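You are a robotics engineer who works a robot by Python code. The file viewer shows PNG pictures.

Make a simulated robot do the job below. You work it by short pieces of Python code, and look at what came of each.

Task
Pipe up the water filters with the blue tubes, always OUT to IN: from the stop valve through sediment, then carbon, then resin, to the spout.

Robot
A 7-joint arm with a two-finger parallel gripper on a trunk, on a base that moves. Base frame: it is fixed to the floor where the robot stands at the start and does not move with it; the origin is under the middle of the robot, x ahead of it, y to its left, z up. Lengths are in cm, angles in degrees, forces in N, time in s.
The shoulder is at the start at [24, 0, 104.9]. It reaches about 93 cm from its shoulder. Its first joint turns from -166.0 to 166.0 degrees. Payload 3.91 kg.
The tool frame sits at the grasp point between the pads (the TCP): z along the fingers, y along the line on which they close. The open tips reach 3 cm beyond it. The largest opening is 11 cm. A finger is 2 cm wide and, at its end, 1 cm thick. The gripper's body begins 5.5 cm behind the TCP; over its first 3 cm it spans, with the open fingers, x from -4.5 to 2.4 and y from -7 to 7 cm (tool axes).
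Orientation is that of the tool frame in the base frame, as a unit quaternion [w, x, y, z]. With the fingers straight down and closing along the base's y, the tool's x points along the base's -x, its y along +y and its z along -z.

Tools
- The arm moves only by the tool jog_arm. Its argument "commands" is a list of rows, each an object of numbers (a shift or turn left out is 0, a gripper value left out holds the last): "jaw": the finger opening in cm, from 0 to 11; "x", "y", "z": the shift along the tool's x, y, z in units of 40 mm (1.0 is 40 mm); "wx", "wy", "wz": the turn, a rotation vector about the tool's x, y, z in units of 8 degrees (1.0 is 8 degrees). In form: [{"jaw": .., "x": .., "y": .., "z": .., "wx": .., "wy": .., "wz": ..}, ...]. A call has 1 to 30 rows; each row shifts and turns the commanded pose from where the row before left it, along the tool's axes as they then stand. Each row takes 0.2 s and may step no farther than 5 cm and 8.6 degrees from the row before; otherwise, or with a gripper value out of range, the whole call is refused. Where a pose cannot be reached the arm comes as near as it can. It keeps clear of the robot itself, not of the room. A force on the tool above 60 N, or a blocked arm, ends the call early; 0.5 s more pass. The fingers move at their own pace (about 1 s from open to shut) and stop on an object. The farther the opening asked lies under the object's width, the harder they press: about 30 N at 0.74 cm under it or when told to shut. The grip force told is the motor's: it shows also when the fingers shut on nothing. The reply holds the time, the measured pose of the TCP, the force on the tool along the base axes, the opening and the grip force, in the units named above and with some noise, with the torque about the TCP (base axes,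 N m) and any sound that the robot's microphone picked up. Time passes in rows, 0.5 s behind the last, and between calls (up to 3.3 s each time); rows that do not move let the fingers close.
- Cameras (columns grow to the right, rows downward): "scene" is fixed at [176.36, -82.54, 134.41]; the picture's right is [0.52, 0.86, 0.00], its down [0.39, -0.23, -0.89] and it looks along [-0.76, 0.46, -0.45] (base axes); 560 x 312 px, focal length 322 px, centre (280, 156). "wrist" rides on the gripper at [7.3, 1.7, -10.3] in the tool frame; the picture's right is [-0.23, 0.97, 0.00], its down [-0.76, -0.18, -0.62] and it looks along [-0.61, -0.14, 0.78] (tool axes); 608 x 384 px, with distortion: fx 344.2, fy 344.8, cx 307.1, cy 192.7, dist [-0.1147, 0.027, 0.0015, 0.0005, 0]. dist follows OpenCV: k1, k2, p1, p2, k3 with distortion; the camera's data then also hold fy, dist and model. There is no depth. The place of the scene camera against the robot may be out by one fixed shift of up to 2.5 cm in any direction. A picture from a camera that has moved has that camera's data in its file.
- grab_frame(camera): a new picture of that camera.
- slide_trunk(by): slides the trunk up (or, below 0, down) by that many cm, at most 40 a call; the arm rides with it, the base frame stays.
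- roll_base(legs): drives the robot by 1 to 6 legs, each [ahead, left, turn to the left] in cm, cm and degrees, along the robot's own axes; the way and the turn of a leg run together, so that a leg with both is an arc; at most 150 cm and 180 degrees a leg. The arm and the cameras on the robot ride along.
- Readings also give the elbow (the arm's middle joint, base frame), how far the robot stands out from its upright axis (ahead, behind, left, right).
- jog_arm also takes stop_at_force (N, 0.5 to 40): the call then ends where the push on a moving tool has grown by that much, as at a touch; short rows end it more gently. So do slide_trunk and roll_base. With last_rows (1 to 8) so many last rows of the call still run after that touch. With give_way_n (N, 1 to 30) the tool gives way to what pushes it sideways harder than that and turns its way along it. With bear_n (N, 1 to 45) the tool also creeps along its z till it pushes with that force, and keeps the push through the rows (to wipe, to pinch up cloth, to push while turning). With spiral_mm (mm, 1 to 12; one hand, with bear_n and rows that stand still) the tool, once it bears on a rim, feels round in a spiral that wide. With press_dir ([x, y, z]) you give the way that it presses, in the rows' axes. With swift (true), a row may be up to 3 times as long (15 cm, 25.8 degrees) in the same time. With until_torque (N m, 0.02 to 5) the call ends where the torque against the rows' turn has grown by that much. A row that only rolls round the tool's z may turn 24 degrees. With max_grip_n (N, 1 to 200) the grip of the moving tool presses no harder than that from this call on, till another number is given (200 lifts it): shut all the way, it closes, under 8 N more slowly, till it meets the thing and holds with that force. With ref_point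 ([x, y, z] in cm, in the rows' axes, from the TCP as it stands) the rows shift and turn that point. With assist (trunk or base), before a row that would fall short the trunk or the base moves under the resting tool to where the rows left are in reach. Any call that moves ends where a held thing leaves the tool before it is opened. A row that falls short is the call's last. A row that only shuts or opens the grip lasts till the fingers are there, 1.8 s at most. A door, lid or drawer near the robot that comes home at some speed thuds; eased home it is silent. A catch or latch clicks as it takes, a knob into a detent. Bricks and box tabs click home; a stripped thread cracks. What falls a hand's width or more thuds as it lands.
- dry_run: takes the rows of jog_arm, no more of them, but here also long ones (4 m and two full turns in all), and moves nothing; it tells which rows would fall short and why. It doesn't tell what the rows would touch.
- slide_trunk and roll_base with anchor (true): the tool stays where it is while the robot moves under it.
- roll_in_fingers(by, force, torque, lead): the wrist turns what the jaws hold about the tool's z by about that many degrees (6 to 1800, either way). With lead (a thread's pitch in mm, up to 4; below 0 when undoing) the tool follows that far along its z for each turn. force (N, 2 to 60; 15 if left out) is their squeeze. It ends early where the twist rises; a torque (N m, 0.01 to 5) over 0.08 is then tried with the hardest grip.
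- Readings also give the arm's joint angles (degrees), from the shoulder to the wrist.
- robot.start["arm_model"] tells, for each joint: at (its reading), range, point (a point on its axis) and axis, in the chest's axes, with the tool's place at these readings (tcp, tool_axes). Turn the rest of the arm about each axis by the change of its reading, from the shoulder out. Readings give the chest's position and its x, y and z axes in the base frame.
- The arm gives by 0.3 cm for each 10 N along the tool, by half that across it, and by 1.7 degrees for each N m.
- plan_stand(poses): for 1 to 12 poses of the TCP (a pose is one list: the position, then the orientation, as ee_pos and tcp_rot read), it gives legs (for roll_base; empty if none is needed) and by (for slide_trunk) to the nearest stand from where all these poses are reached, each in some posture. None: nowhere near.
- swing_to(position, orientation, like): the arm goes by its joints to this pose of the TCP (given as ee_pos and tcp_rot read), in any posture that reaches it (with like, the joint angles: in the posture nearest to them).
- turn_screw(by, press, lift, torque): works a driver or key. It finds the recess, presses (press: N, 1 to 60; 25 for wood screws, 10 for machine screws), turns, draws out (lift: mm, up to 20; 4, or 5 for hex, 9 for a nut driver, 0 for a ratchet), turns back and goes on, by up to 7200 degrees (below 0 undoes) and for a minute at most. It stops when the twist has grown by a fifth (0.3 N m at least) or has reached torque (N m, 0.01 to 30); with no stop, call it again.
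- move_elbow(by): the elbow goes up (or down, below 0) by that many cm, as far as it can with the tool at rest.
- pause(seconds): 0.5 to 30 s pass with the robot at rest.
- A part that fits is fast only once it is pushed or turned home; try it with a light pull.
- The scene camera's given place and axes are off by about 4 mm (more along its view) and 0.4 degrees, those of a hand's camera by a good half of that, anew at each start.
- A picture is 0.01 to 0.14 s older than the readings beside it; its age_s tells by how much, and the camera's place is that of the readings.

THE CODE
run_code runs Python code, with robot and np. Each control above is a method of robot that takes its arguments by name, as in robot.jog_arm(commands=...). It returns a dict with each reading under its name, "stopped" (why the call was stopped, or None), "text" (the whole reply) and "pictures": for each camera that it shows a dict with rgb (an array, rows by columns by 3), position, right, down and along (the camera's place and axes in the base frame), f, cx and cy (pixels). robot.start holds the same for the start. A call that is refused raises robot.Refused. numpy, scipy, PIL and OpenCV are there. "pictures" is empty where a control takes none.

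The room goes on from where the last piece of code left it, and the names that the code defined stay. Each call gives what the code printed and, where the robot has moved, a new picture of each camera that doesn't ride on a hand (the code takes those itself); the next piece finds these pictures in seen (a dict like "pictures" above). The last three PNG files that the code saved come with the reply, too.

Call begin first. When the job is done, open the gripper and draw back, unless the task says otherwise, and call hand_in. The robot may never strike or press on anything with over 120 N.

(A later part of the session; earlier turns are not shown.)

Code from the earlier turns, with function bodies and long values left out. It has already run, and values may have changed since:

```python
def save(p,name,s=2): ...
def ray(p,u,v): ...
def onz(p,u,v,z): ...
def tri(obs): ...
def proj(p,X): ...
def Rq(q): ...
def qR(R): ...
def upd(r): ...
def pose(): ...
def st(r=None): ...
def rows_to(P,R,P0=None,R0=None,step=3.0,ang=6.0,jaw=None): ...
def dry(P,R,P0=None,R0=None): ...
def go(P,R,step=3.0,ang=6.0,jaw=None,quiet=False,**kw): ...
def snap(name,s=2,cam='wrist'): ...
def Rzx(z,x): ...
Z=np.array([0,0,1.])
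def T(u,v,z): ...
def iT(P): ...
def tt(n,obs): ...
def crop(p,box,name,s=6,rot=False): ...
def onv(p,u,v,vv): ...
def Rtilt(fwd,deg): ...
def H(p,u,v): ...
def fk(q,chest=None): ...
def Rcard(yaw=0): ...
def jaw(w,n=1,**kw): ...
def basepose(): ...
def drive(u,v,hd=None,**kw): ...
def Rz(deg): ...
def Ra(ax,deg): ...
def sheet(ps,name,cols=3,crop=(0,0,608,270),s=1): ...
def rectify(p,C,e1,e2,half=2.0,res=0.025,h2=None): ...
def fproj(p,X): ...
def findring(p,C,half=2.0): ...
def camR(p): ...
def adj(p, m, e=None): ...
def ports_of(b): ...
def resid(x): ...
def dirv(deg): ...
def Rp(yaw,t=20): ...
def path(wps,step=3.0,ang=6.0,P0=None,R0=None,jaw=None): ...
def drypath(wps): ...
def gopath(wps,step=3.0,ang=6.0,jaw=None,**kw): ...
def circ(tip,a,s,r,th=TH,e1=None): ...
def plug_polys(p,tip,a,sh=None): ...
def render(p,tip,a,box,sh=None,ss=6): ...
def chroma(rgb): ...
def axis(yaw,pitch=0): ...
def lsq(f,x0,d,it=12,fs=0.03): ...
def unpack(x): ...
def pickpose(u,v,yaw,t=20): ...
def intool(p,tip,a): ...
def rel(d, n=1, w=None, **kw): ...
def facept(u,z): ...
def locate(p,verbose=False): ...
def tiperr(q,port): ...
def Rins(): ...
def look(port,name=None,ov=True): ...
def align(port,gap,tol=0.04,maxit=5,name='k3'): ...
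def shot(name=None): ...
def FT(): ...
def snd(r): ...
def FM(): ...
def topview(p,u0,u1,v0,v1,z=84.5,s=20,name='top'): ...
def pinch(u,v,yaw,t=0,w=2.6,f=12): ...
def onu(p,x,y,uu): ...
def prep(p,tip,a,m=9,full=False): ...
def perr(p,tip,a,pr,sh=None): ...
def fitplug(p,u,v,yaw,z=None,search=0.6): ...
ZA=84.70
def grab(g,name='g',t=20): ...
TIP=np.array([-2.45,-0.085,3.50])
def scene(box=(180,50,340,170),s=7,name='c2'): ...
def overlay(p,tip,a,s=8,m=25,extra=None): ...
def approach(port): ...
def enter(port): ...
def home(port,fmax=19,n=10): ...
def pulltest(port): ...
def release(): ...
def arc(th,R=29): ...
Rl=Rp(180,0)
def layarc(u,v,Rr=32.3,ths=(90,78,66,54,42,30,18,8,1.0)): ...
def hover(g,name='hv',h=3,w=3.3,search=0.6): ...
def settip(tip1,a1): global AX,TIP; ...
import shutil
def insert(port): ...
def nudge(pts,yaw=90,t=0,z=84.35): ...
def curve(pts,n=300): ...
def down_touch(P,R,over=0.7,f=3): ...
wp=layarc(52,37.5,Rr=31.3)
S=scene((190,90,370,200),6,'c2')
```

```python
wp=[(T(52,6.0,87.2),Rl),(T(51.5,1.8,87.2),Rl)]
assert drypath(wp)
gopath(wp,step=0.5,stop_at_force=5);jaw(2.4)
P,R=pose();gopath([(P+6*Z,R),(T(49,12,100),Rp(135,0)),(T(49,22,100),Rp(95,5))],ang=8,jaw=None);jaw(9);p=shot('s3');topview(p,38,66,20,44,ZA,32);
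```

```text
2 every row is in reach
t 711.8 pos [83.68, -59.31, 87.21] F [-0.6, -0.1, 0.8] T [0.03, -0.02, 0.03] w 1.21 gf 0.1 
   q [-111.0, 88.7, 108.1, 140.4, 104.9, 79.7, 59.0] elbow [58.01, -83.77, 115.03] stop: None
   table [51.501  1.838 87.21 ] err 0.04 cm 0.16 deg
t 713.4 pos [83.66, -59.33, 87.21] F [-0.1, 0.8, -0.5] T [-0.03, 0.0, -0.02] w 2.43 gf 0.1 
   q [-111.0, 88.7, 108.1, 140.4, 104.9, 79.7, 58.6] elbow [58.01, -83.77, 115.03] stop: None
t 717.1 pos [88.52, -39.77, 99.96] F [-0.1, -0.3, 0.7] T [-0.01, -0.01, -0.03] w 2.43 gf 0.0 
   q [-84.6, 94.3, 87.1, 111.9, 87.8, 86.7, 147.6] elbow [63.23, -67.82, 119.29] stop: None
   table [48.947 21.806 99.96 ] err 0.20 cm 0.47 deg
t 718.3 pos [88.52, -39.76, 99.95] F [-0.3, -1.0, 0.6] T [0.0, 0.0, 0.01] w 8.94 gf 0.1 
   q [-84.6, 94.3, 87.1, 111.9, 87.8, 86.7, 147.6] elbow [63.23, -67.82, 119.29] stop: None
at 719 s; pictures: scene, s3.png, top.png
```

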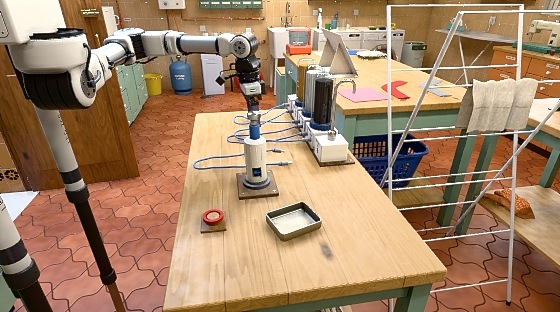

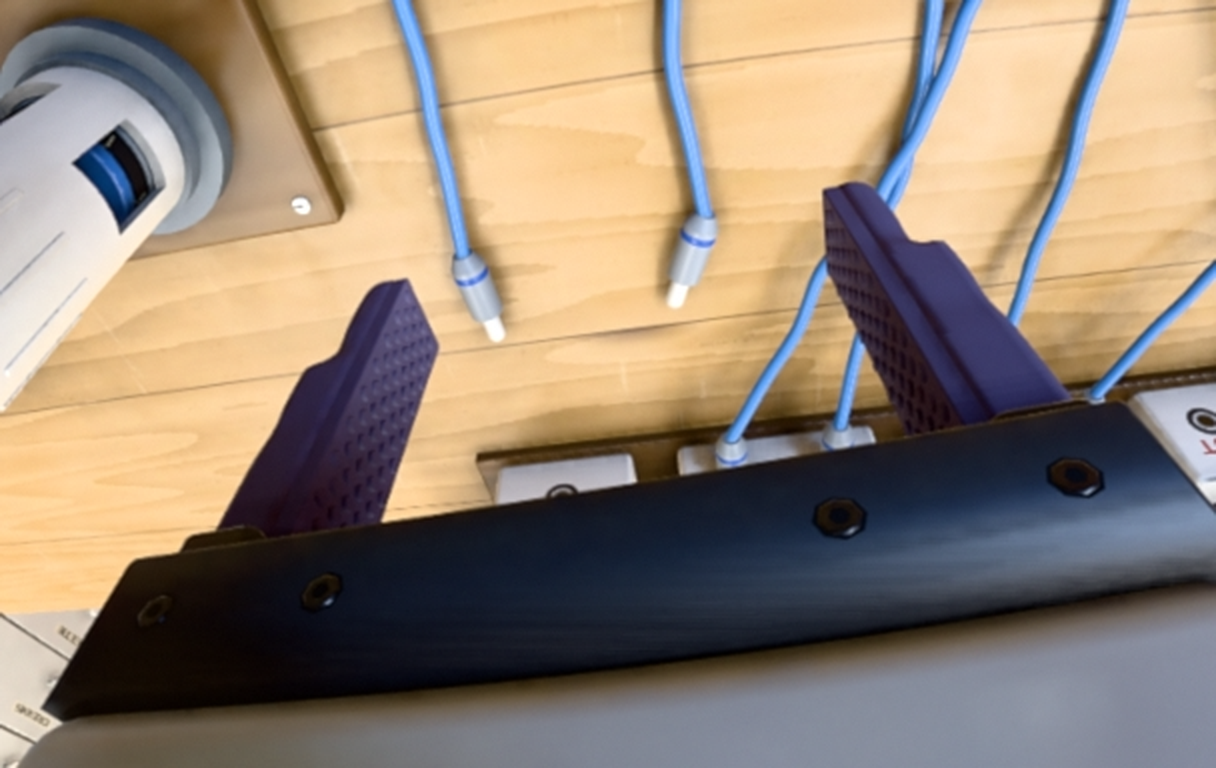

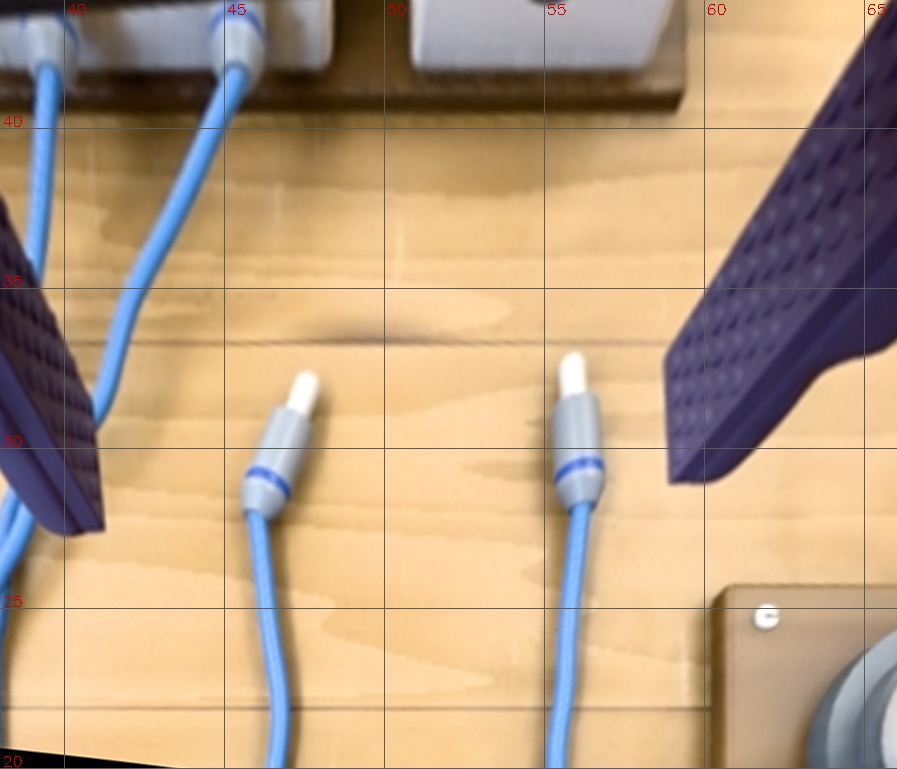

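```python
drive(35,-42,anchor=True)
SG=3.05
g=hover((47.7,32.2,70),w=3.0)
assert g[3]<0.045
tip1,a1=grab(g,'p');settip(tip1,a1);shutil.copy('ov.png','ovg.png')
wp=[(T(44,28,95),Rp(80)),(T(34,30,96),Rp(90)),(T(22,31,95.5),Rp(90))]
if drypath(wp): gopath(wp,step=1.0)
p=shot('t1');S=scene((190,60,350,190),7)
```

```text
base [ 34.6 -41.7  89.7] tcp [48.756 21.829 99.89 ] stands out [67.8, 34.0, 34.0, 34.0]
t 728.7 pos [88.51, -32.59, 90.02] F [1.0, -0.5, -0.3] T [0.0, 0.02, -0.01] w 2.99 gf 0.0 
   q [-47.1, 92.2, 101.7, 121.3, 111.4, 67.6, 120.7] elbow [48.87, -37.59, 116.46] stop: None
   table [46.341 28.497 90.02 ] err 0.17 cm 0.50 deg
  plug [47.479 32.4   68.834  0.02 ]
t 730.4 pos [88.27, -32.34, 87.99] F [0.7, 0.7, 0.7] T [-0.01, 0.03, 0.01] w 2.99 gf 0.1 
   q [-47.0, 90.8, 104.3, 120.4, 114.0, 66.2, 121.1] elbow [48.35, -37.76, 115.57] stop: None
   table [46.027 28.643 87.99 ] err 0.19 cm 0.55 deg
  touch [45.942 28.642 87.23 ] [-0.249 -0.74   0.4  ]
  before closing [-3.014 -0.12   3.811] [-0.94  -0.014  0.34 ] err 0.022606987435047802 z 87.25988745519065
t 734.4 pos [88.17, -32.31, 87.23] F [0.1, 0.9, -0.3] T [-0.01, -0.01, -0.02] w 1.91 gf 0.1 
   q [-46.9, 90.2, 105.3, 120.4, 115.7, 65.5, 120.4] elbow [48.52, -37.81, 114.9] stop: None
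t 735.6 pos [88.17, -32.32, 87.25] F [-0.2, -0.9, 0.5] T [0.01, 0.0, 0.0] w 1.29 gf 29.9 
   q [-47.0, 90.2, 105.3, 120.4, 115.7, 65.5, 120.4] elbow [48.52, -37.81, 114.9] stop: None
  closed [-2.945  0.056  3.741] [-0.937  0.03   0.348] err 0.03433209977532255
t 738.3 pos [88.31, -32.35, 91.12] F [0.2, -1.0, -0.4] T [-0.01, -0.04, 0.04] w 1.29 gf 29.1 
   q [-47.6, 93.7, 100.9, 121.7, 110.3, 67.4, 121.3] elbow [48.15, -37.89, 117.93] stop: None
TIP [-3.089 -0.085  3.941] [-0.937  0.     0.349]
8 every row is in reach
t 744.4 pos [66.9, -21.38, 95.69] F [-0.7, 1.1, -0.9] T [0.01, -0.01, -0.01] w 1.29 gf 30.5 
   q [-74.6, 96.9, 96.1, 116.5, 100.7, 67.0, 135.0] elbow [34.42, -47.48, 119.89] stop: None
   table [22.14  31.133 95.69 ] err 0.27 cm 0.32 deg
at 745 s; pictures: scene, ovg.png, t1.png, c2.png
```

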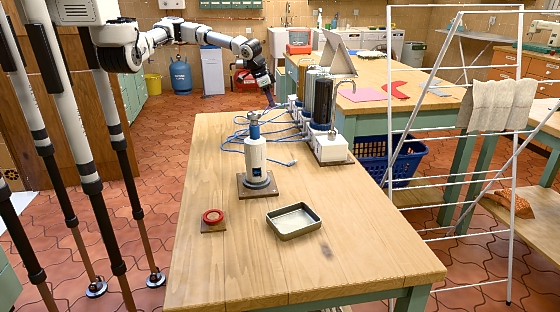

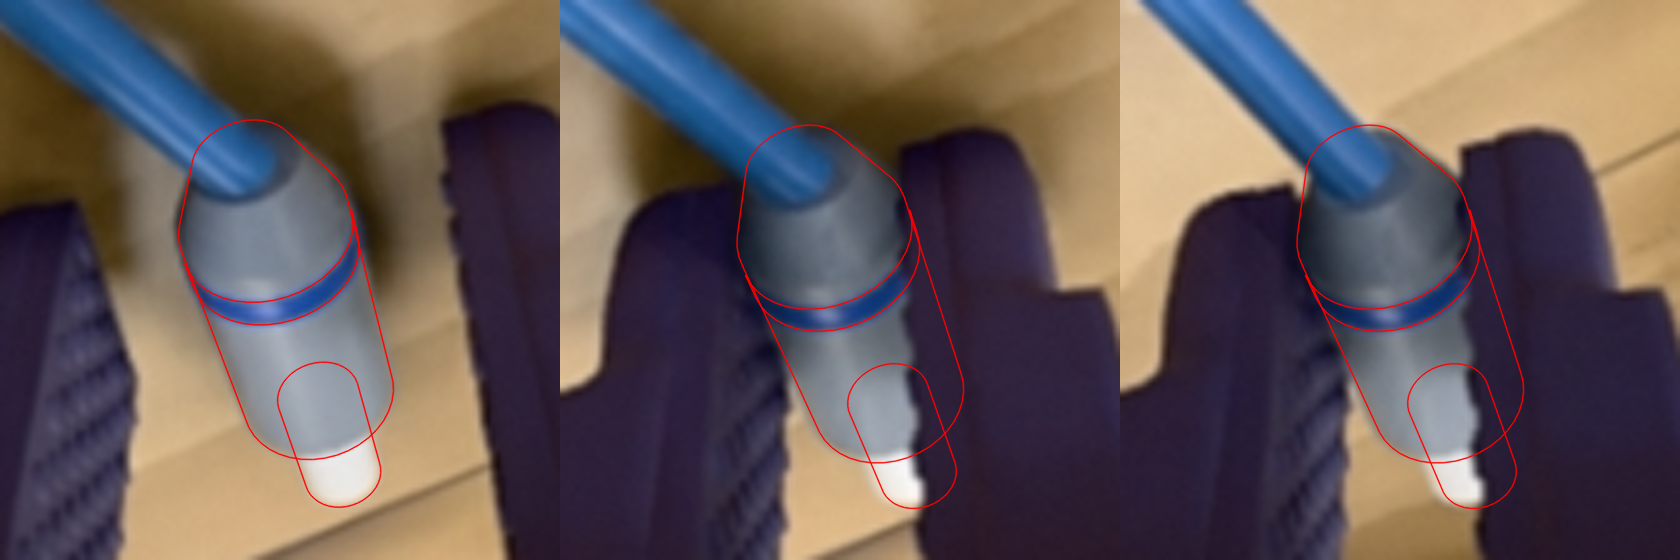

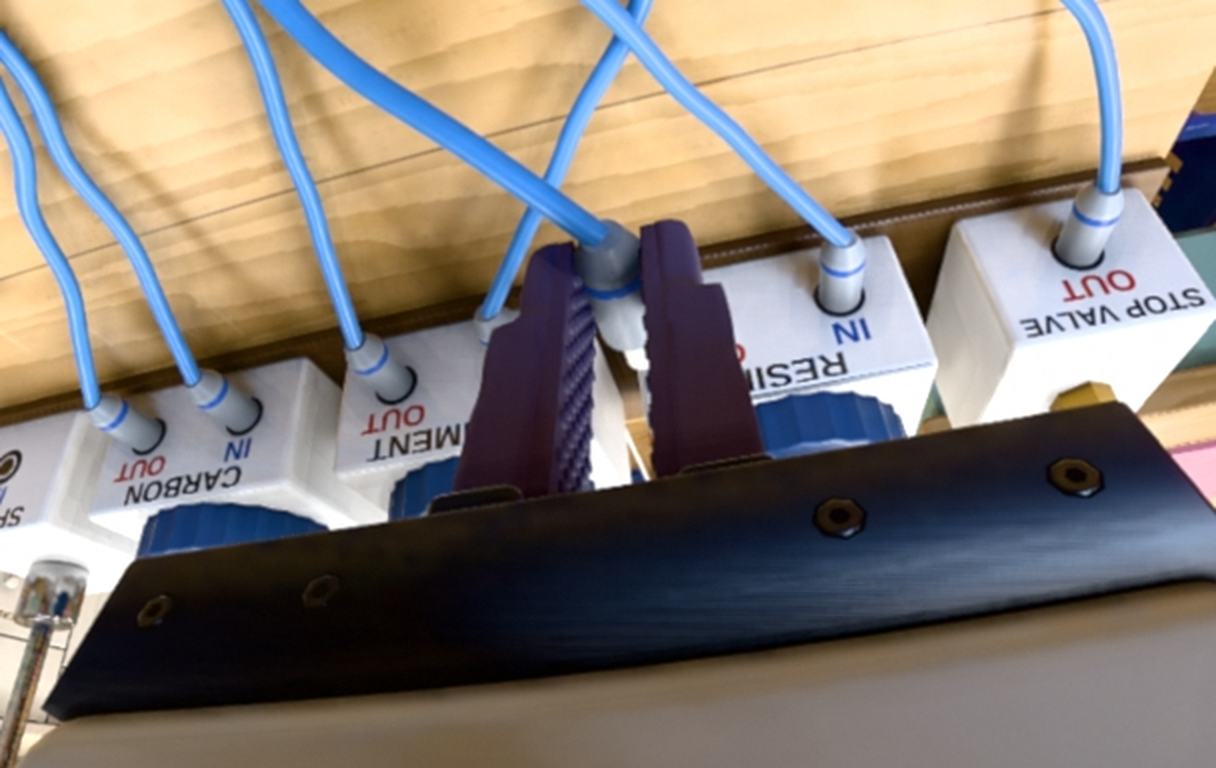

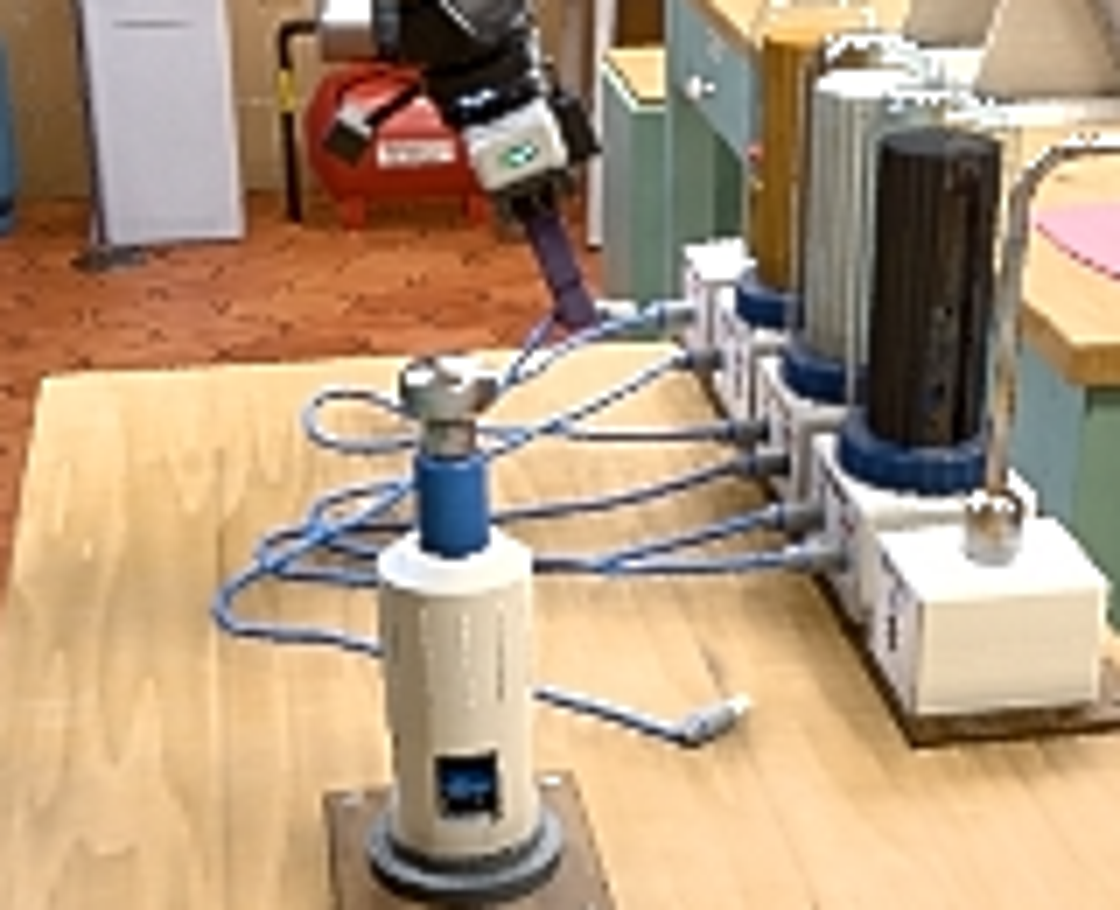

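```python
TIP=TIP-0.06*np.array([-0.576,0,0.808])
q,e=approach('res_out')
```

```text
t 746.6 pos [67.25, -16.01, 90.1] F [-1.0, -0.5, 1.1] T [-0.01, -0.03, -0.03] w 1.29 gf 29.9 
   q [-68.7, 91.9, 100.8, 104.9, 104.5, 63.1, 139.1] elbow [36.86, -44.5, 116.23] stop: None
   table [20.524 36.266 90.1  ] err 0.11 cm 0.27 deg
  locate: n 3 shift [ 0.069  0.002 -0.023  0.     0.002 -0.015] rms px 0.03
  tip-port (u,v,z) [-0.059 -1.572  0.016] angles [-0.194 -0.021] F [0.6, -0.6, 0.7]
  locate: n 4 shift [-0.111 -0.097  0.024  0.017  0.058  0.016] rms px 0.06
  tip-port (u,v,z) [-0.011 -0.444 -0.03 ] angles [-0.186 -0.014] F [-1.4, 0.2, 0.9]
at 749 s; pictures: scene, al.png, ov.png
```

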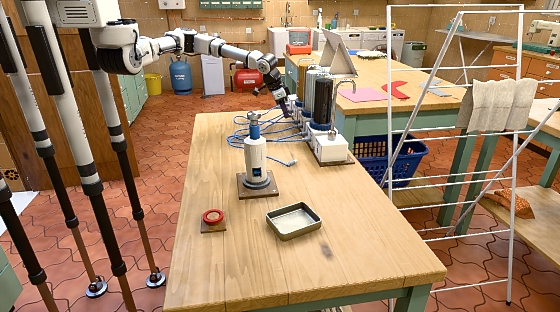

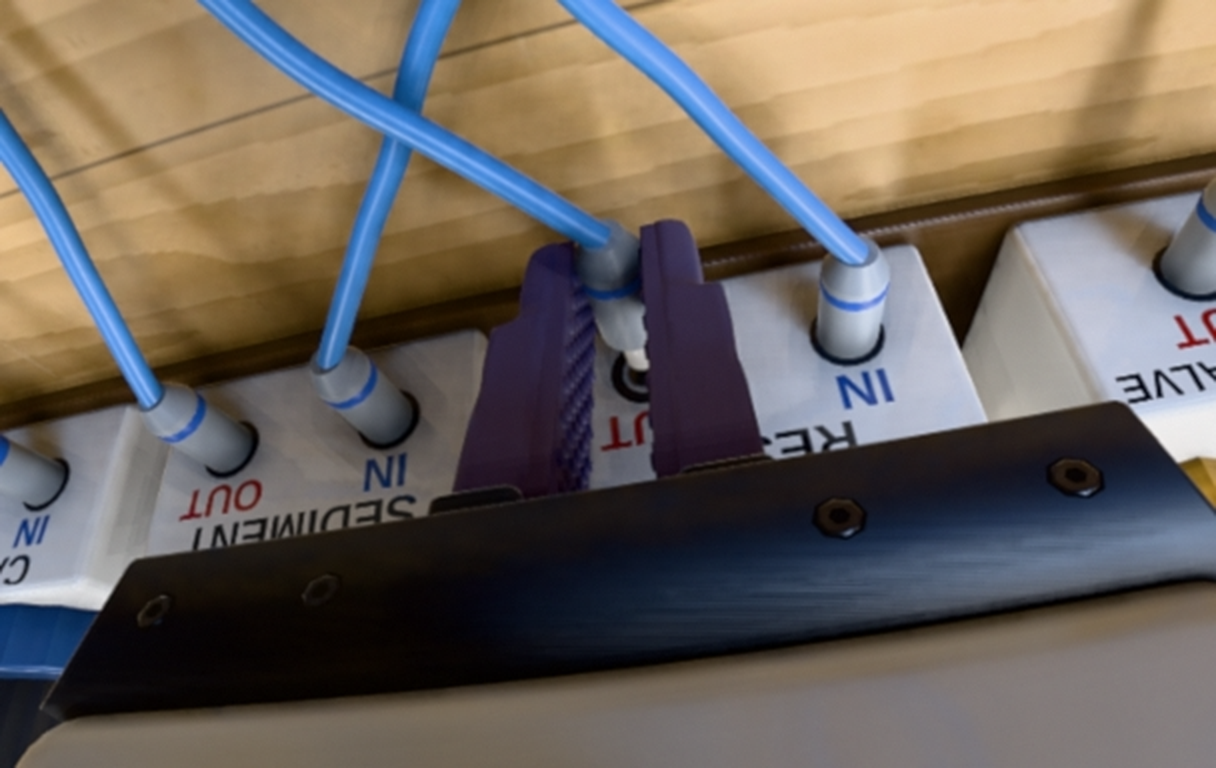

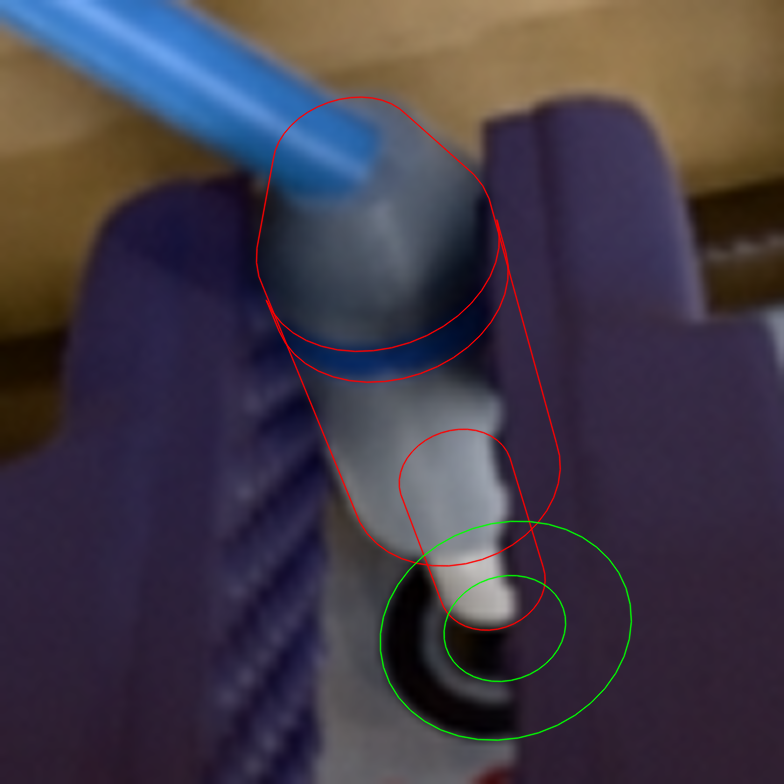

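```python
print(st())
p=shot('w0')
```

```text
t 748.6 pos [67.65, -15.13, 90.1] F [-1.4, 0.2, 0.9] T [0.0, -0.02, 0.0] w 1.29 gf 30.0 
   q [-67.2, 91.7, 100.7, 102.7, 104.0, 63.0, 139.9] elbow [37.45, -43.79, 115.9] stop: None
None
at 749 s; pictures: scene, w0.png
```

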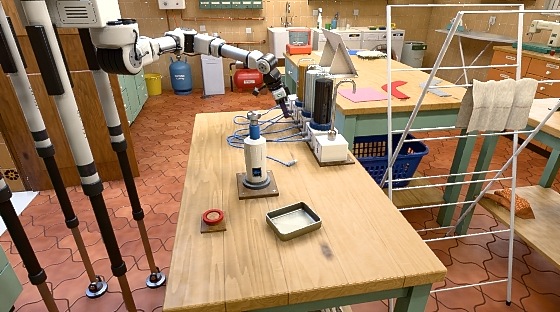

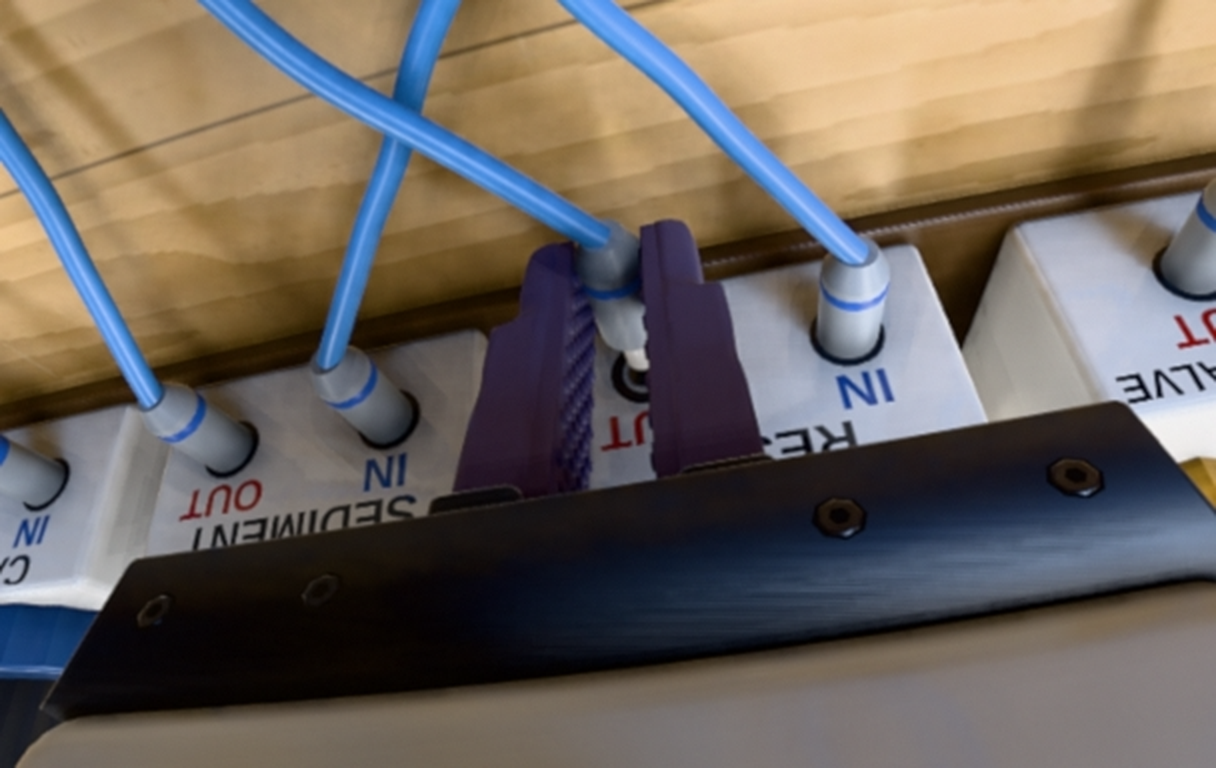

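```python
ok=insert('res_out'); print(ok)
```

```text
stop: True [ 0.16  -0.689  2.4  ]
  locate: n 7 shift [-0.    -0.039  0.036 -0.005 -0.018  0.026] rms px 0.06
  tip-port (u,v,z) [0.003 0.284 0.038] angles [-0.138  0.18 ] F [0.4, 0.1, 2.2]
  not in; back off and realign
  locate: n 4 shift [ 0.031 -0.043 -0.046  0.012  0.039  0.012] rms px 0.06
  tip-port (u,v,z) [-0.03  -0.343 -0.082] angles [-0.188  0.023] F [0.1, -0.5, 0.2]
  locate: n 4 shift [ 0.091 -0.073 -0.027  0.016  0.057 -0.026] rms px 0.07
  tip-port (u,v,z) [-0.028 -0.344  0.02 ] angles [-0.207  0.035] F [-1.0, 0.4, -0.4]
  stop: False [ 0.033 -3.956  1.3  ]
  locate: n 7 shift [-0.029 -0.011  0.149  0.028  0.067 -0.02 ] rms px 0.07
  tip-port (u,v,z) [0.008 0.538 0.035] angles [-0.218 -0.04 ] F [-0.9, -4.7, 1.7]
0 [ 0.805 -2.905  0.   ] [0.005 0.735 0.04 ] [] None
1 [ 1.081 -6.66   0.4  ] [0.005 0.936 0.04 ] [] None
2 [ -0.014 -10.195   1.2  ] [0.005 1.051 0.039] [] None
3 [ 0.406 -9.067  1.1  ] [0.006 1.356 0.034] [] None
4 [ -0.218 -11.883   0.5  ] [0.005 1.52  0.031] ['heard: snap'] None
5 [ -0.167 -19.479   0.7  ] [0.004 1.522 0.025] [] None
snap heard
  unloaded [-0.31   0.523 -0.4  ]
  pull [-0.073  5.442 -1.2  ] [0.005 1.519 0.042]
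  relaxed [-0.474  2.605 -0.2  ]
  locate: n 7 shift [ 0.047 -0.09   0.029 -0.004 -0.041  0.034] rms px 0.07
  tip-port (u,v,z) [0.004 1.518 0.041] angles [-0.132  0.195] F [1.6, 2.9, 1.5]
HELD
True
at 772 s; pictures: scene, al.png, al2.png, ov.png
```

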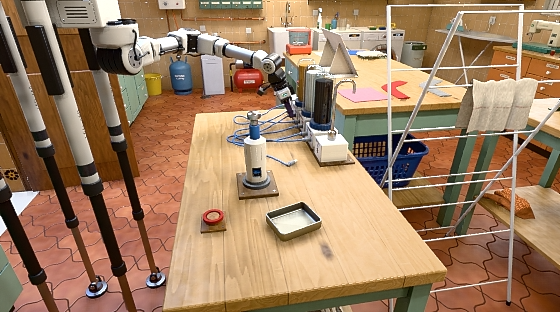

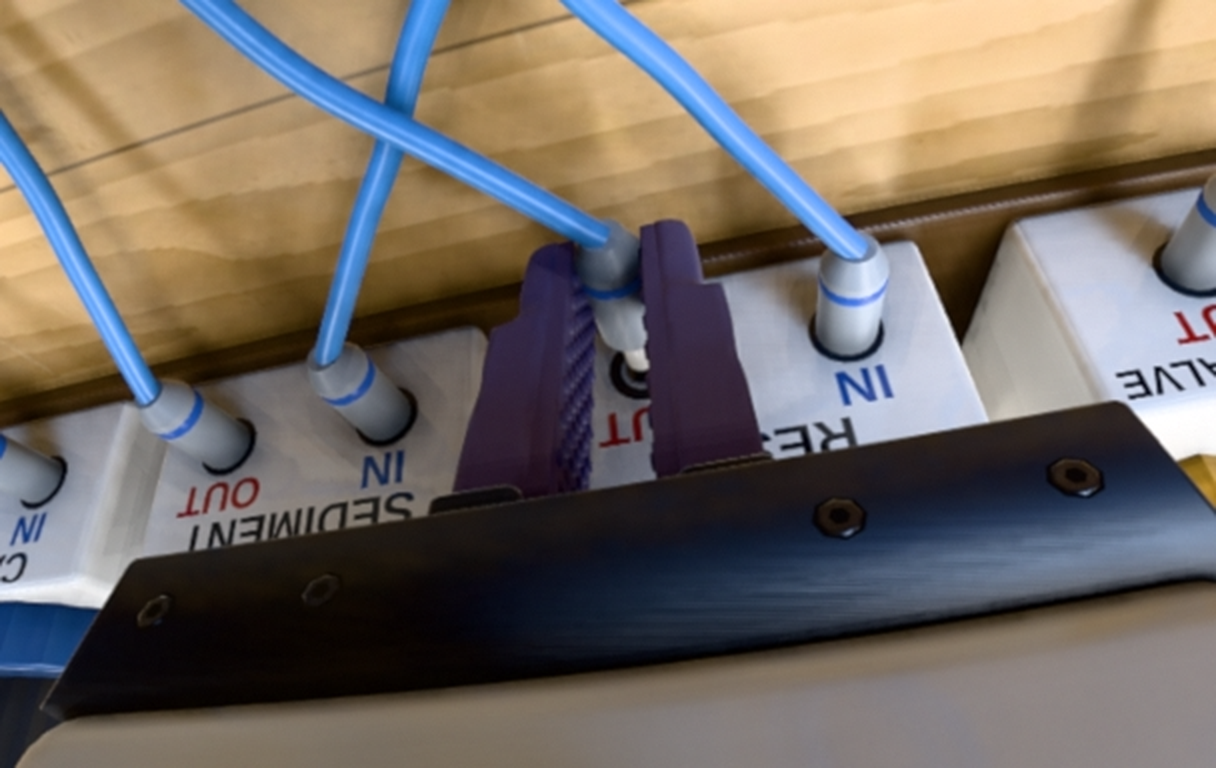

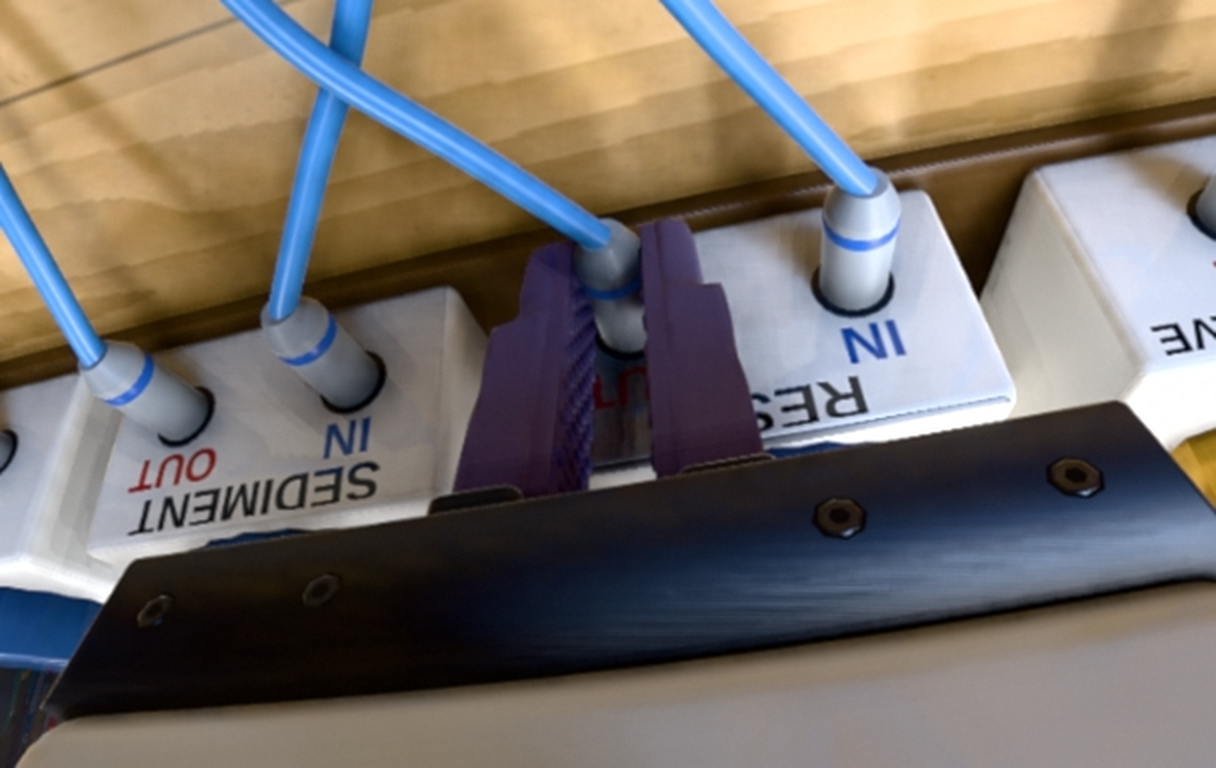

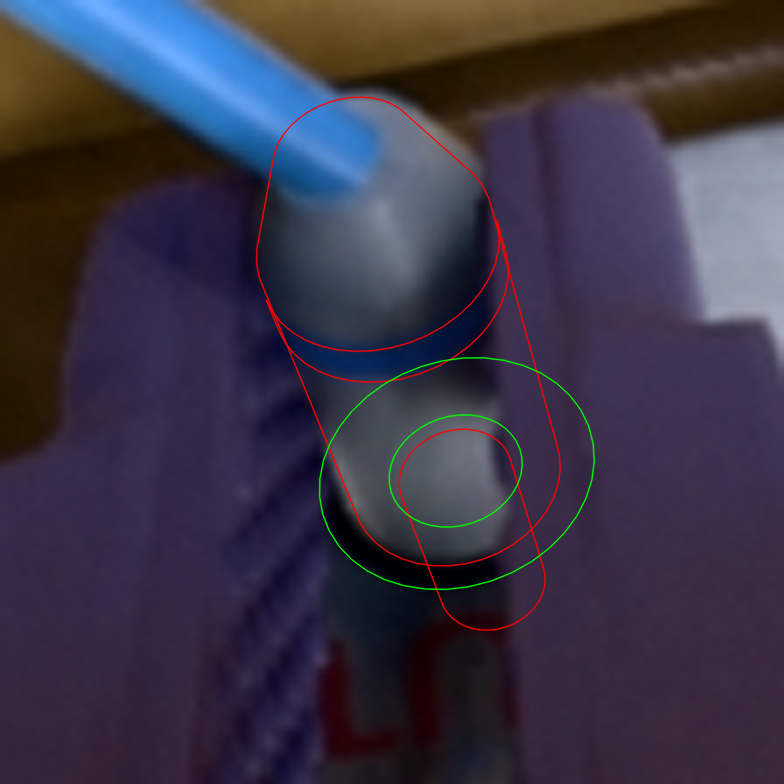

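```python
release()
wps=[(T(45,28,104),Rp(90))]
print(drypath(wps))
```

```text
t 772.6 pos [68.37, -13.14, 90.18] F [0.2, 0.6, -0.4] T [0.01, -0.01, 0.01] w 2.78 gf 0.1 
   q [-64.5, 91.6, 100.6, 98.5, 102.8, 62.8, 141.7] elbow [38.75, -42.89, 116.01] stop: None
t 775.2 pos [65.76, -19.78, 104.1] F [0.0, -0.3, 0.0] T [-0.02, 0.01, -0.01] w 2.78 gf 0.0 
   q [-75.6, 102.3, 86.7, 112.5, 90.3, 72.3, 140.6] elbow [34.45, -48.35, 123.78] stop: None
   table [ 20.498  32.213 104.1  ] err 0.16 cm 0.11 deg
5 every row is in reach
True
at 775 s; pictures: scene
```

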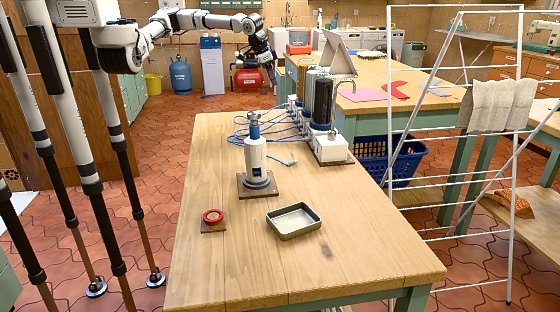

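```python
gopath([(T(46,30,103),Rp(90))])
p=shot('ovw');topview(p,25,70,10,45,z=84.7,s=22)
```

```text
t 777.5 pos [88.83, -31.24, 103.0] F [0.5, 0.5, -0.2] T [-0.01, -0.01, 0.02] w 2.78 gf 0.0 
   q [-44.8, 107.5, 90.0, 118.4, 94.2, 76.5, 103.7] elbow [50.3, -39.1, 126.3] stop: None
   table [ 46.151  29.871 103.   ] err 0.20 cm 0.23 deg
at 778 s; pictures: scene, ovw.png, top.png
```

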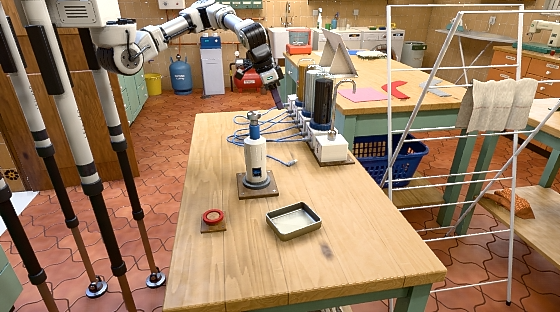

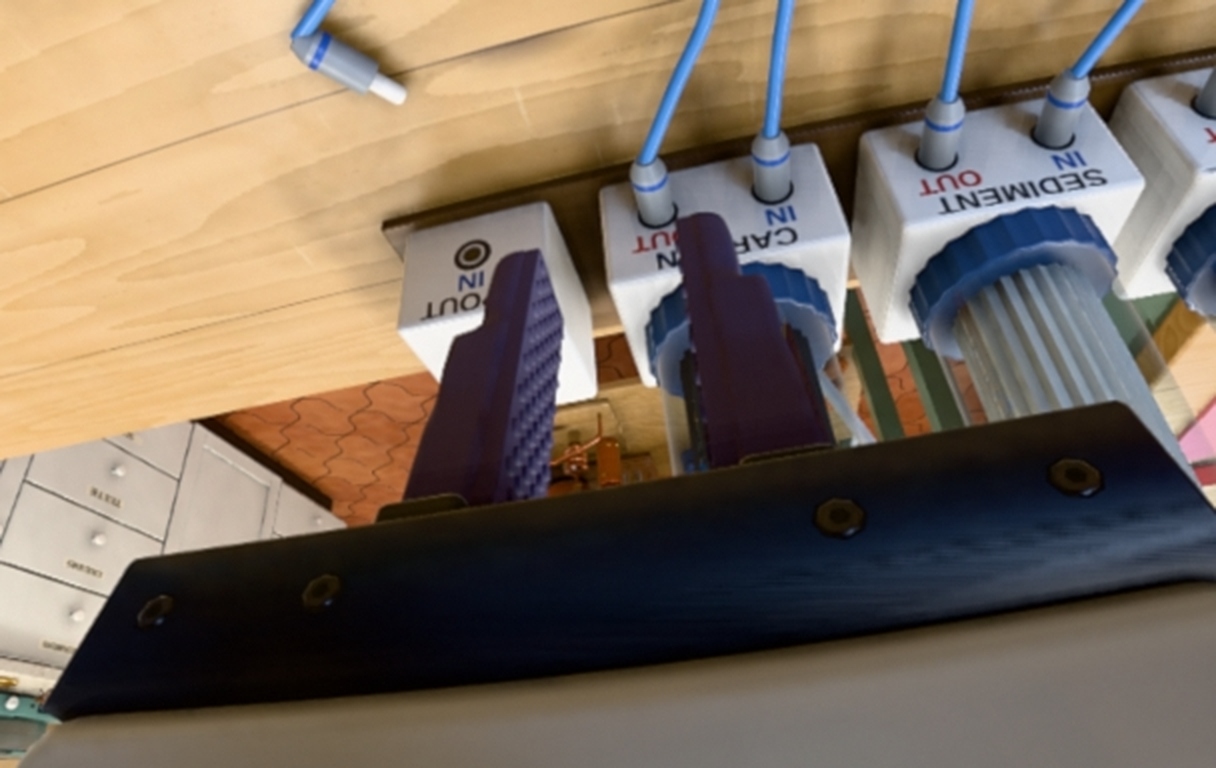

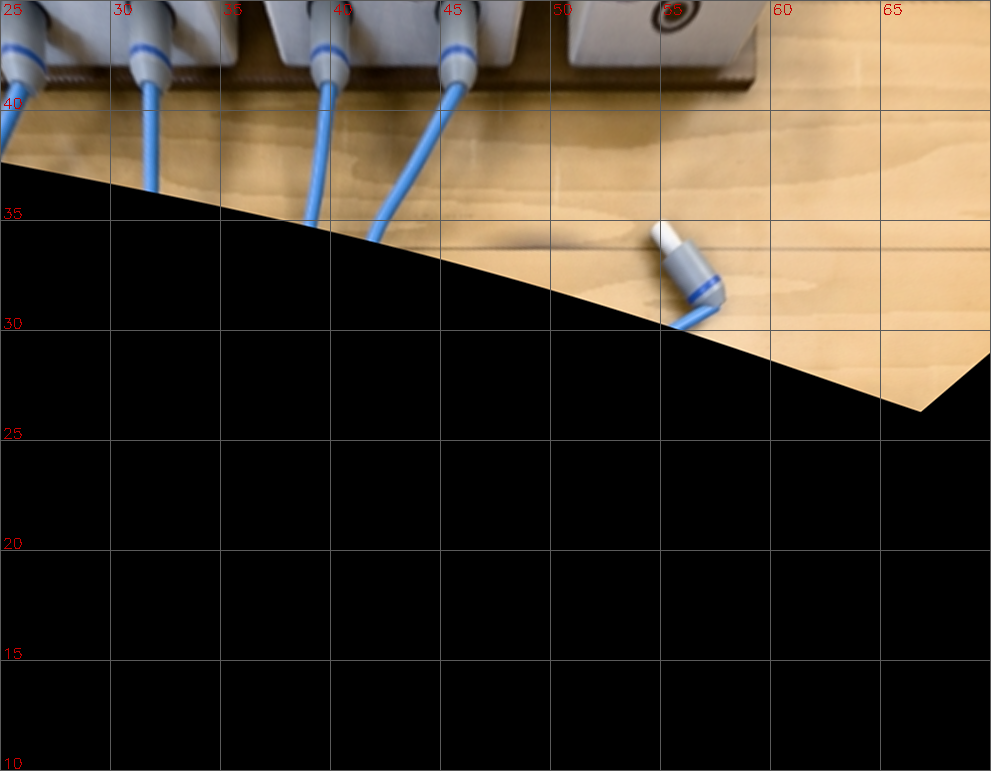

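```python
gopath([(T(42,16,108),Rp(90,10))])
p=shot('ovw');topview(p,5,70,0,45,z=84.4,s=18)
scene((210,80,370,200),6,'sc')
```

```text
t 779.6 pos [79.96, -42.58, 108.08] F [0.2, 0.1, 0.3] T [-0.02, 0.02, 0.01] w 2.78 gf 0.0 
   q [-59.3, 107.1, 72.5, 135.7, 75.6, 87.3, 100.9] elbow [42.51, -42.38, 126.98] stop: None
   table [ 41.982  16.091 108.08 ] err 0.12 cm 0.37 deg
at 780 s; pictures: scene, ovw.png, top.png, sc.png
```

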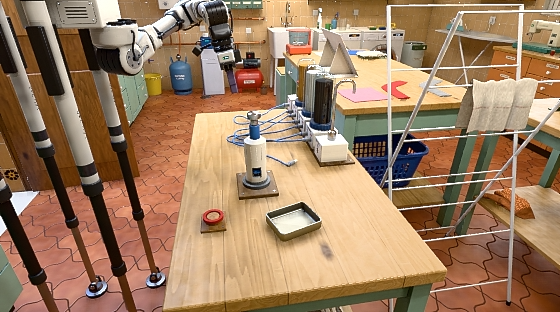

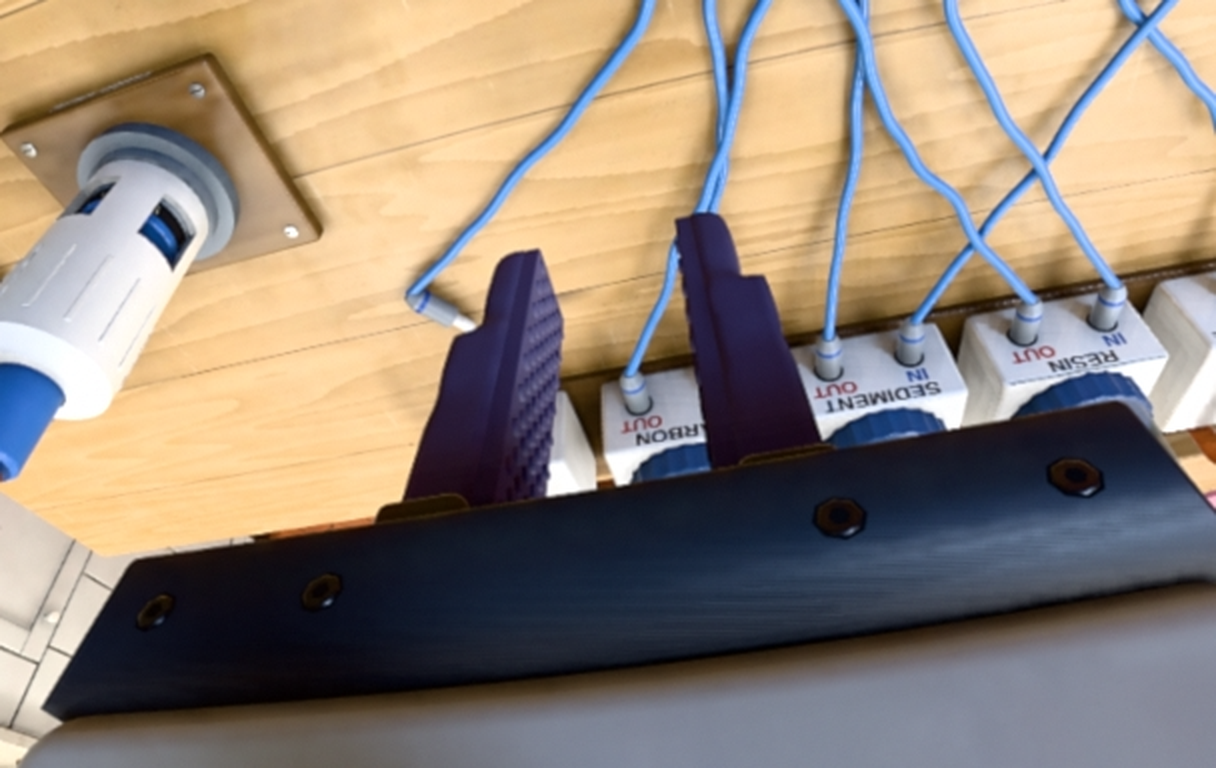

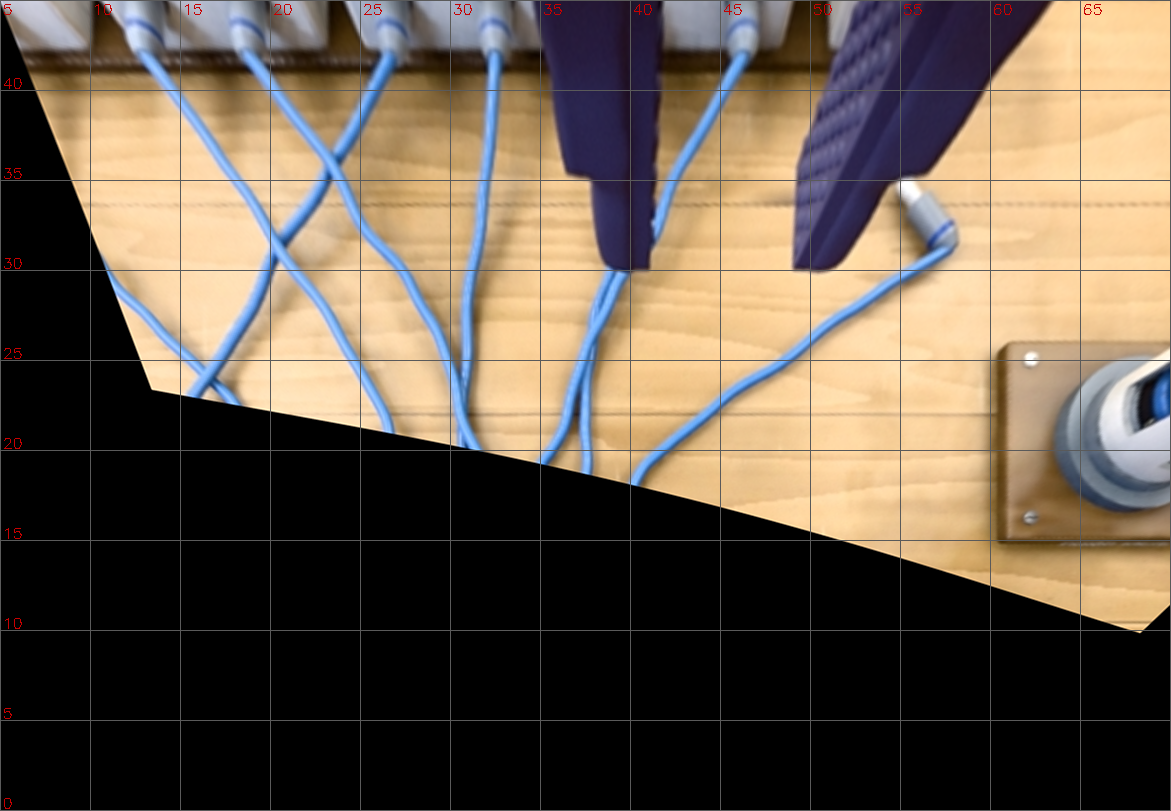

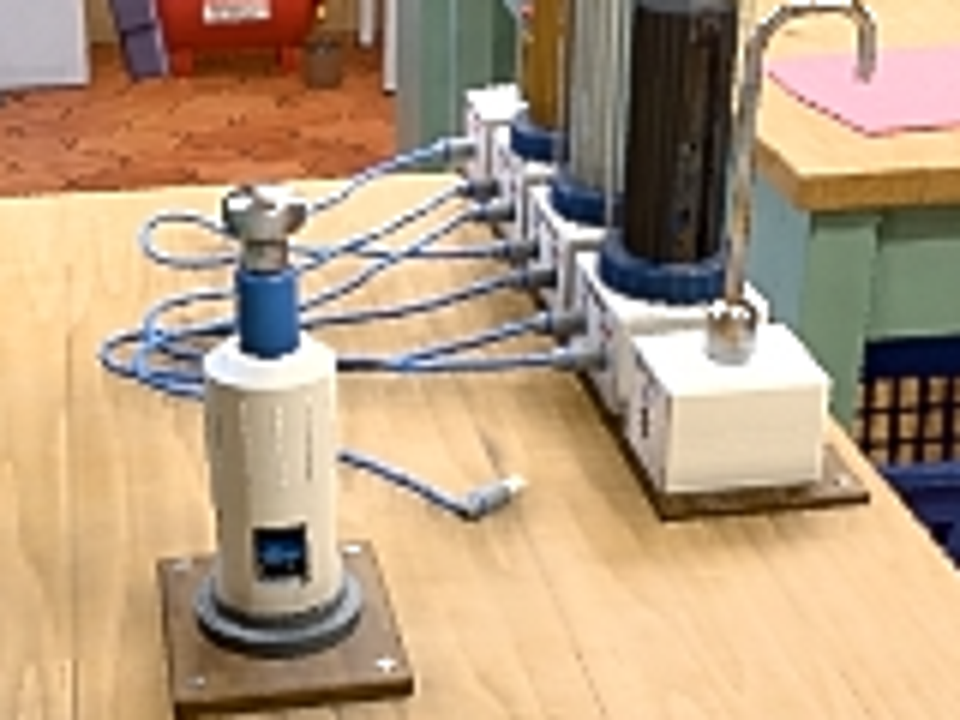

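```python
gopath([(T(50,31,100),Rp(90,8))])
nudge([(52.7,34.9),(54.2,35.3),(55.7,35.6)],yaw=90,t=8)
gopath([(T(54,32,95),Rp(90))],jaw=3.0)
p=shot('ovw');topview(p,45,68,25,45,z=84.7,s=36)
```

```text
t 781.9 pos [92.77, -31.42, 99.75] F [0.4, -0.6, 0.2] T [-0.02, -0.03, 0.0] w 2.78 gf 0.0 
   q [-35.4, 101.5, 91.8, 106.3, 86.8, 82.7, 108.6] elbow [56.0, -36.78, 122.75] stop: None
   table [49.89  31.128 99.75 ] err 0.30 cm 0.51 deg
t 783.1 pos [96.62, -29.52, 91.66] F [-0.8, -0.3, 0.8] T [-0.02, 0.05, 0.04] w 0.36 gf 0.0 
   q [-28.0, 95.1, 99.7, 97.6, 93.9, 77.1, 109.3] elbow [60.14, -35.53, 118.06] stop: None
   table [52.792 34.292 91.66 ] err 0.29 cm 0.36 deg
t 785.4 pos [96.6, -29.14, 87.51] F [0.2, 0.3, 0.5] T [0.01, -0.02, -0.02] w 0.36 gf 0.0 
   q [-27.6, 91.9, 103.0, 96.3, 97.2, 73.7, 109.7] elbow [60.56, -35.72, 116.15] stop: None
   table [52.636 34.639 87.51 ] err 0.18 cm 0.54 deg
t 787.5 pos [99.62, -30.03, 87.41] F [0.2, -0.5, 0.2] T [-0.01, 0.02, 0.01] w 0.36 gf 0.1 
   q [-22.7, 91.5, 102.9, 92.5, 97.0, 74.4, 108.7] elbow [63.64, -35.6, 115.89] stop: None
   table [55.773 34.901 87.41 ] err 0.30 cm 0.38 deg
t 788.6 pos [99.31, -29.45, 91.55] F [-0.5, 0.6, 0.1] T [-0.01, 0.02, 0.01] w 0.36 gf 0.0 
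   q [-23.9, 94.8, 99.9, 93.6, 93.6, 77.1, 109.3] elbow [62.7, -35.72, 117.89] stop: None
   table [55.275 35.33  91.55 ] err 0.25 cm 0.28 deg
t 789.6 pos [96.93, -32.04, 94.9] F [-0.7, 0.2, -0.5] T [0.04, 0.01, -0.02] w 3.06 gf 0.1 
   q [-30.1, 100.3, 99.4, 110.1, 103.7, 74.4, 96.2] elbow [59.08, -35.74, 121.4] stop: None
   table [53.992 32.054 94.9  ] err 0.11 cm 0.26 deg
at 790 s; pictures: scene, ovw.png, top.png
```

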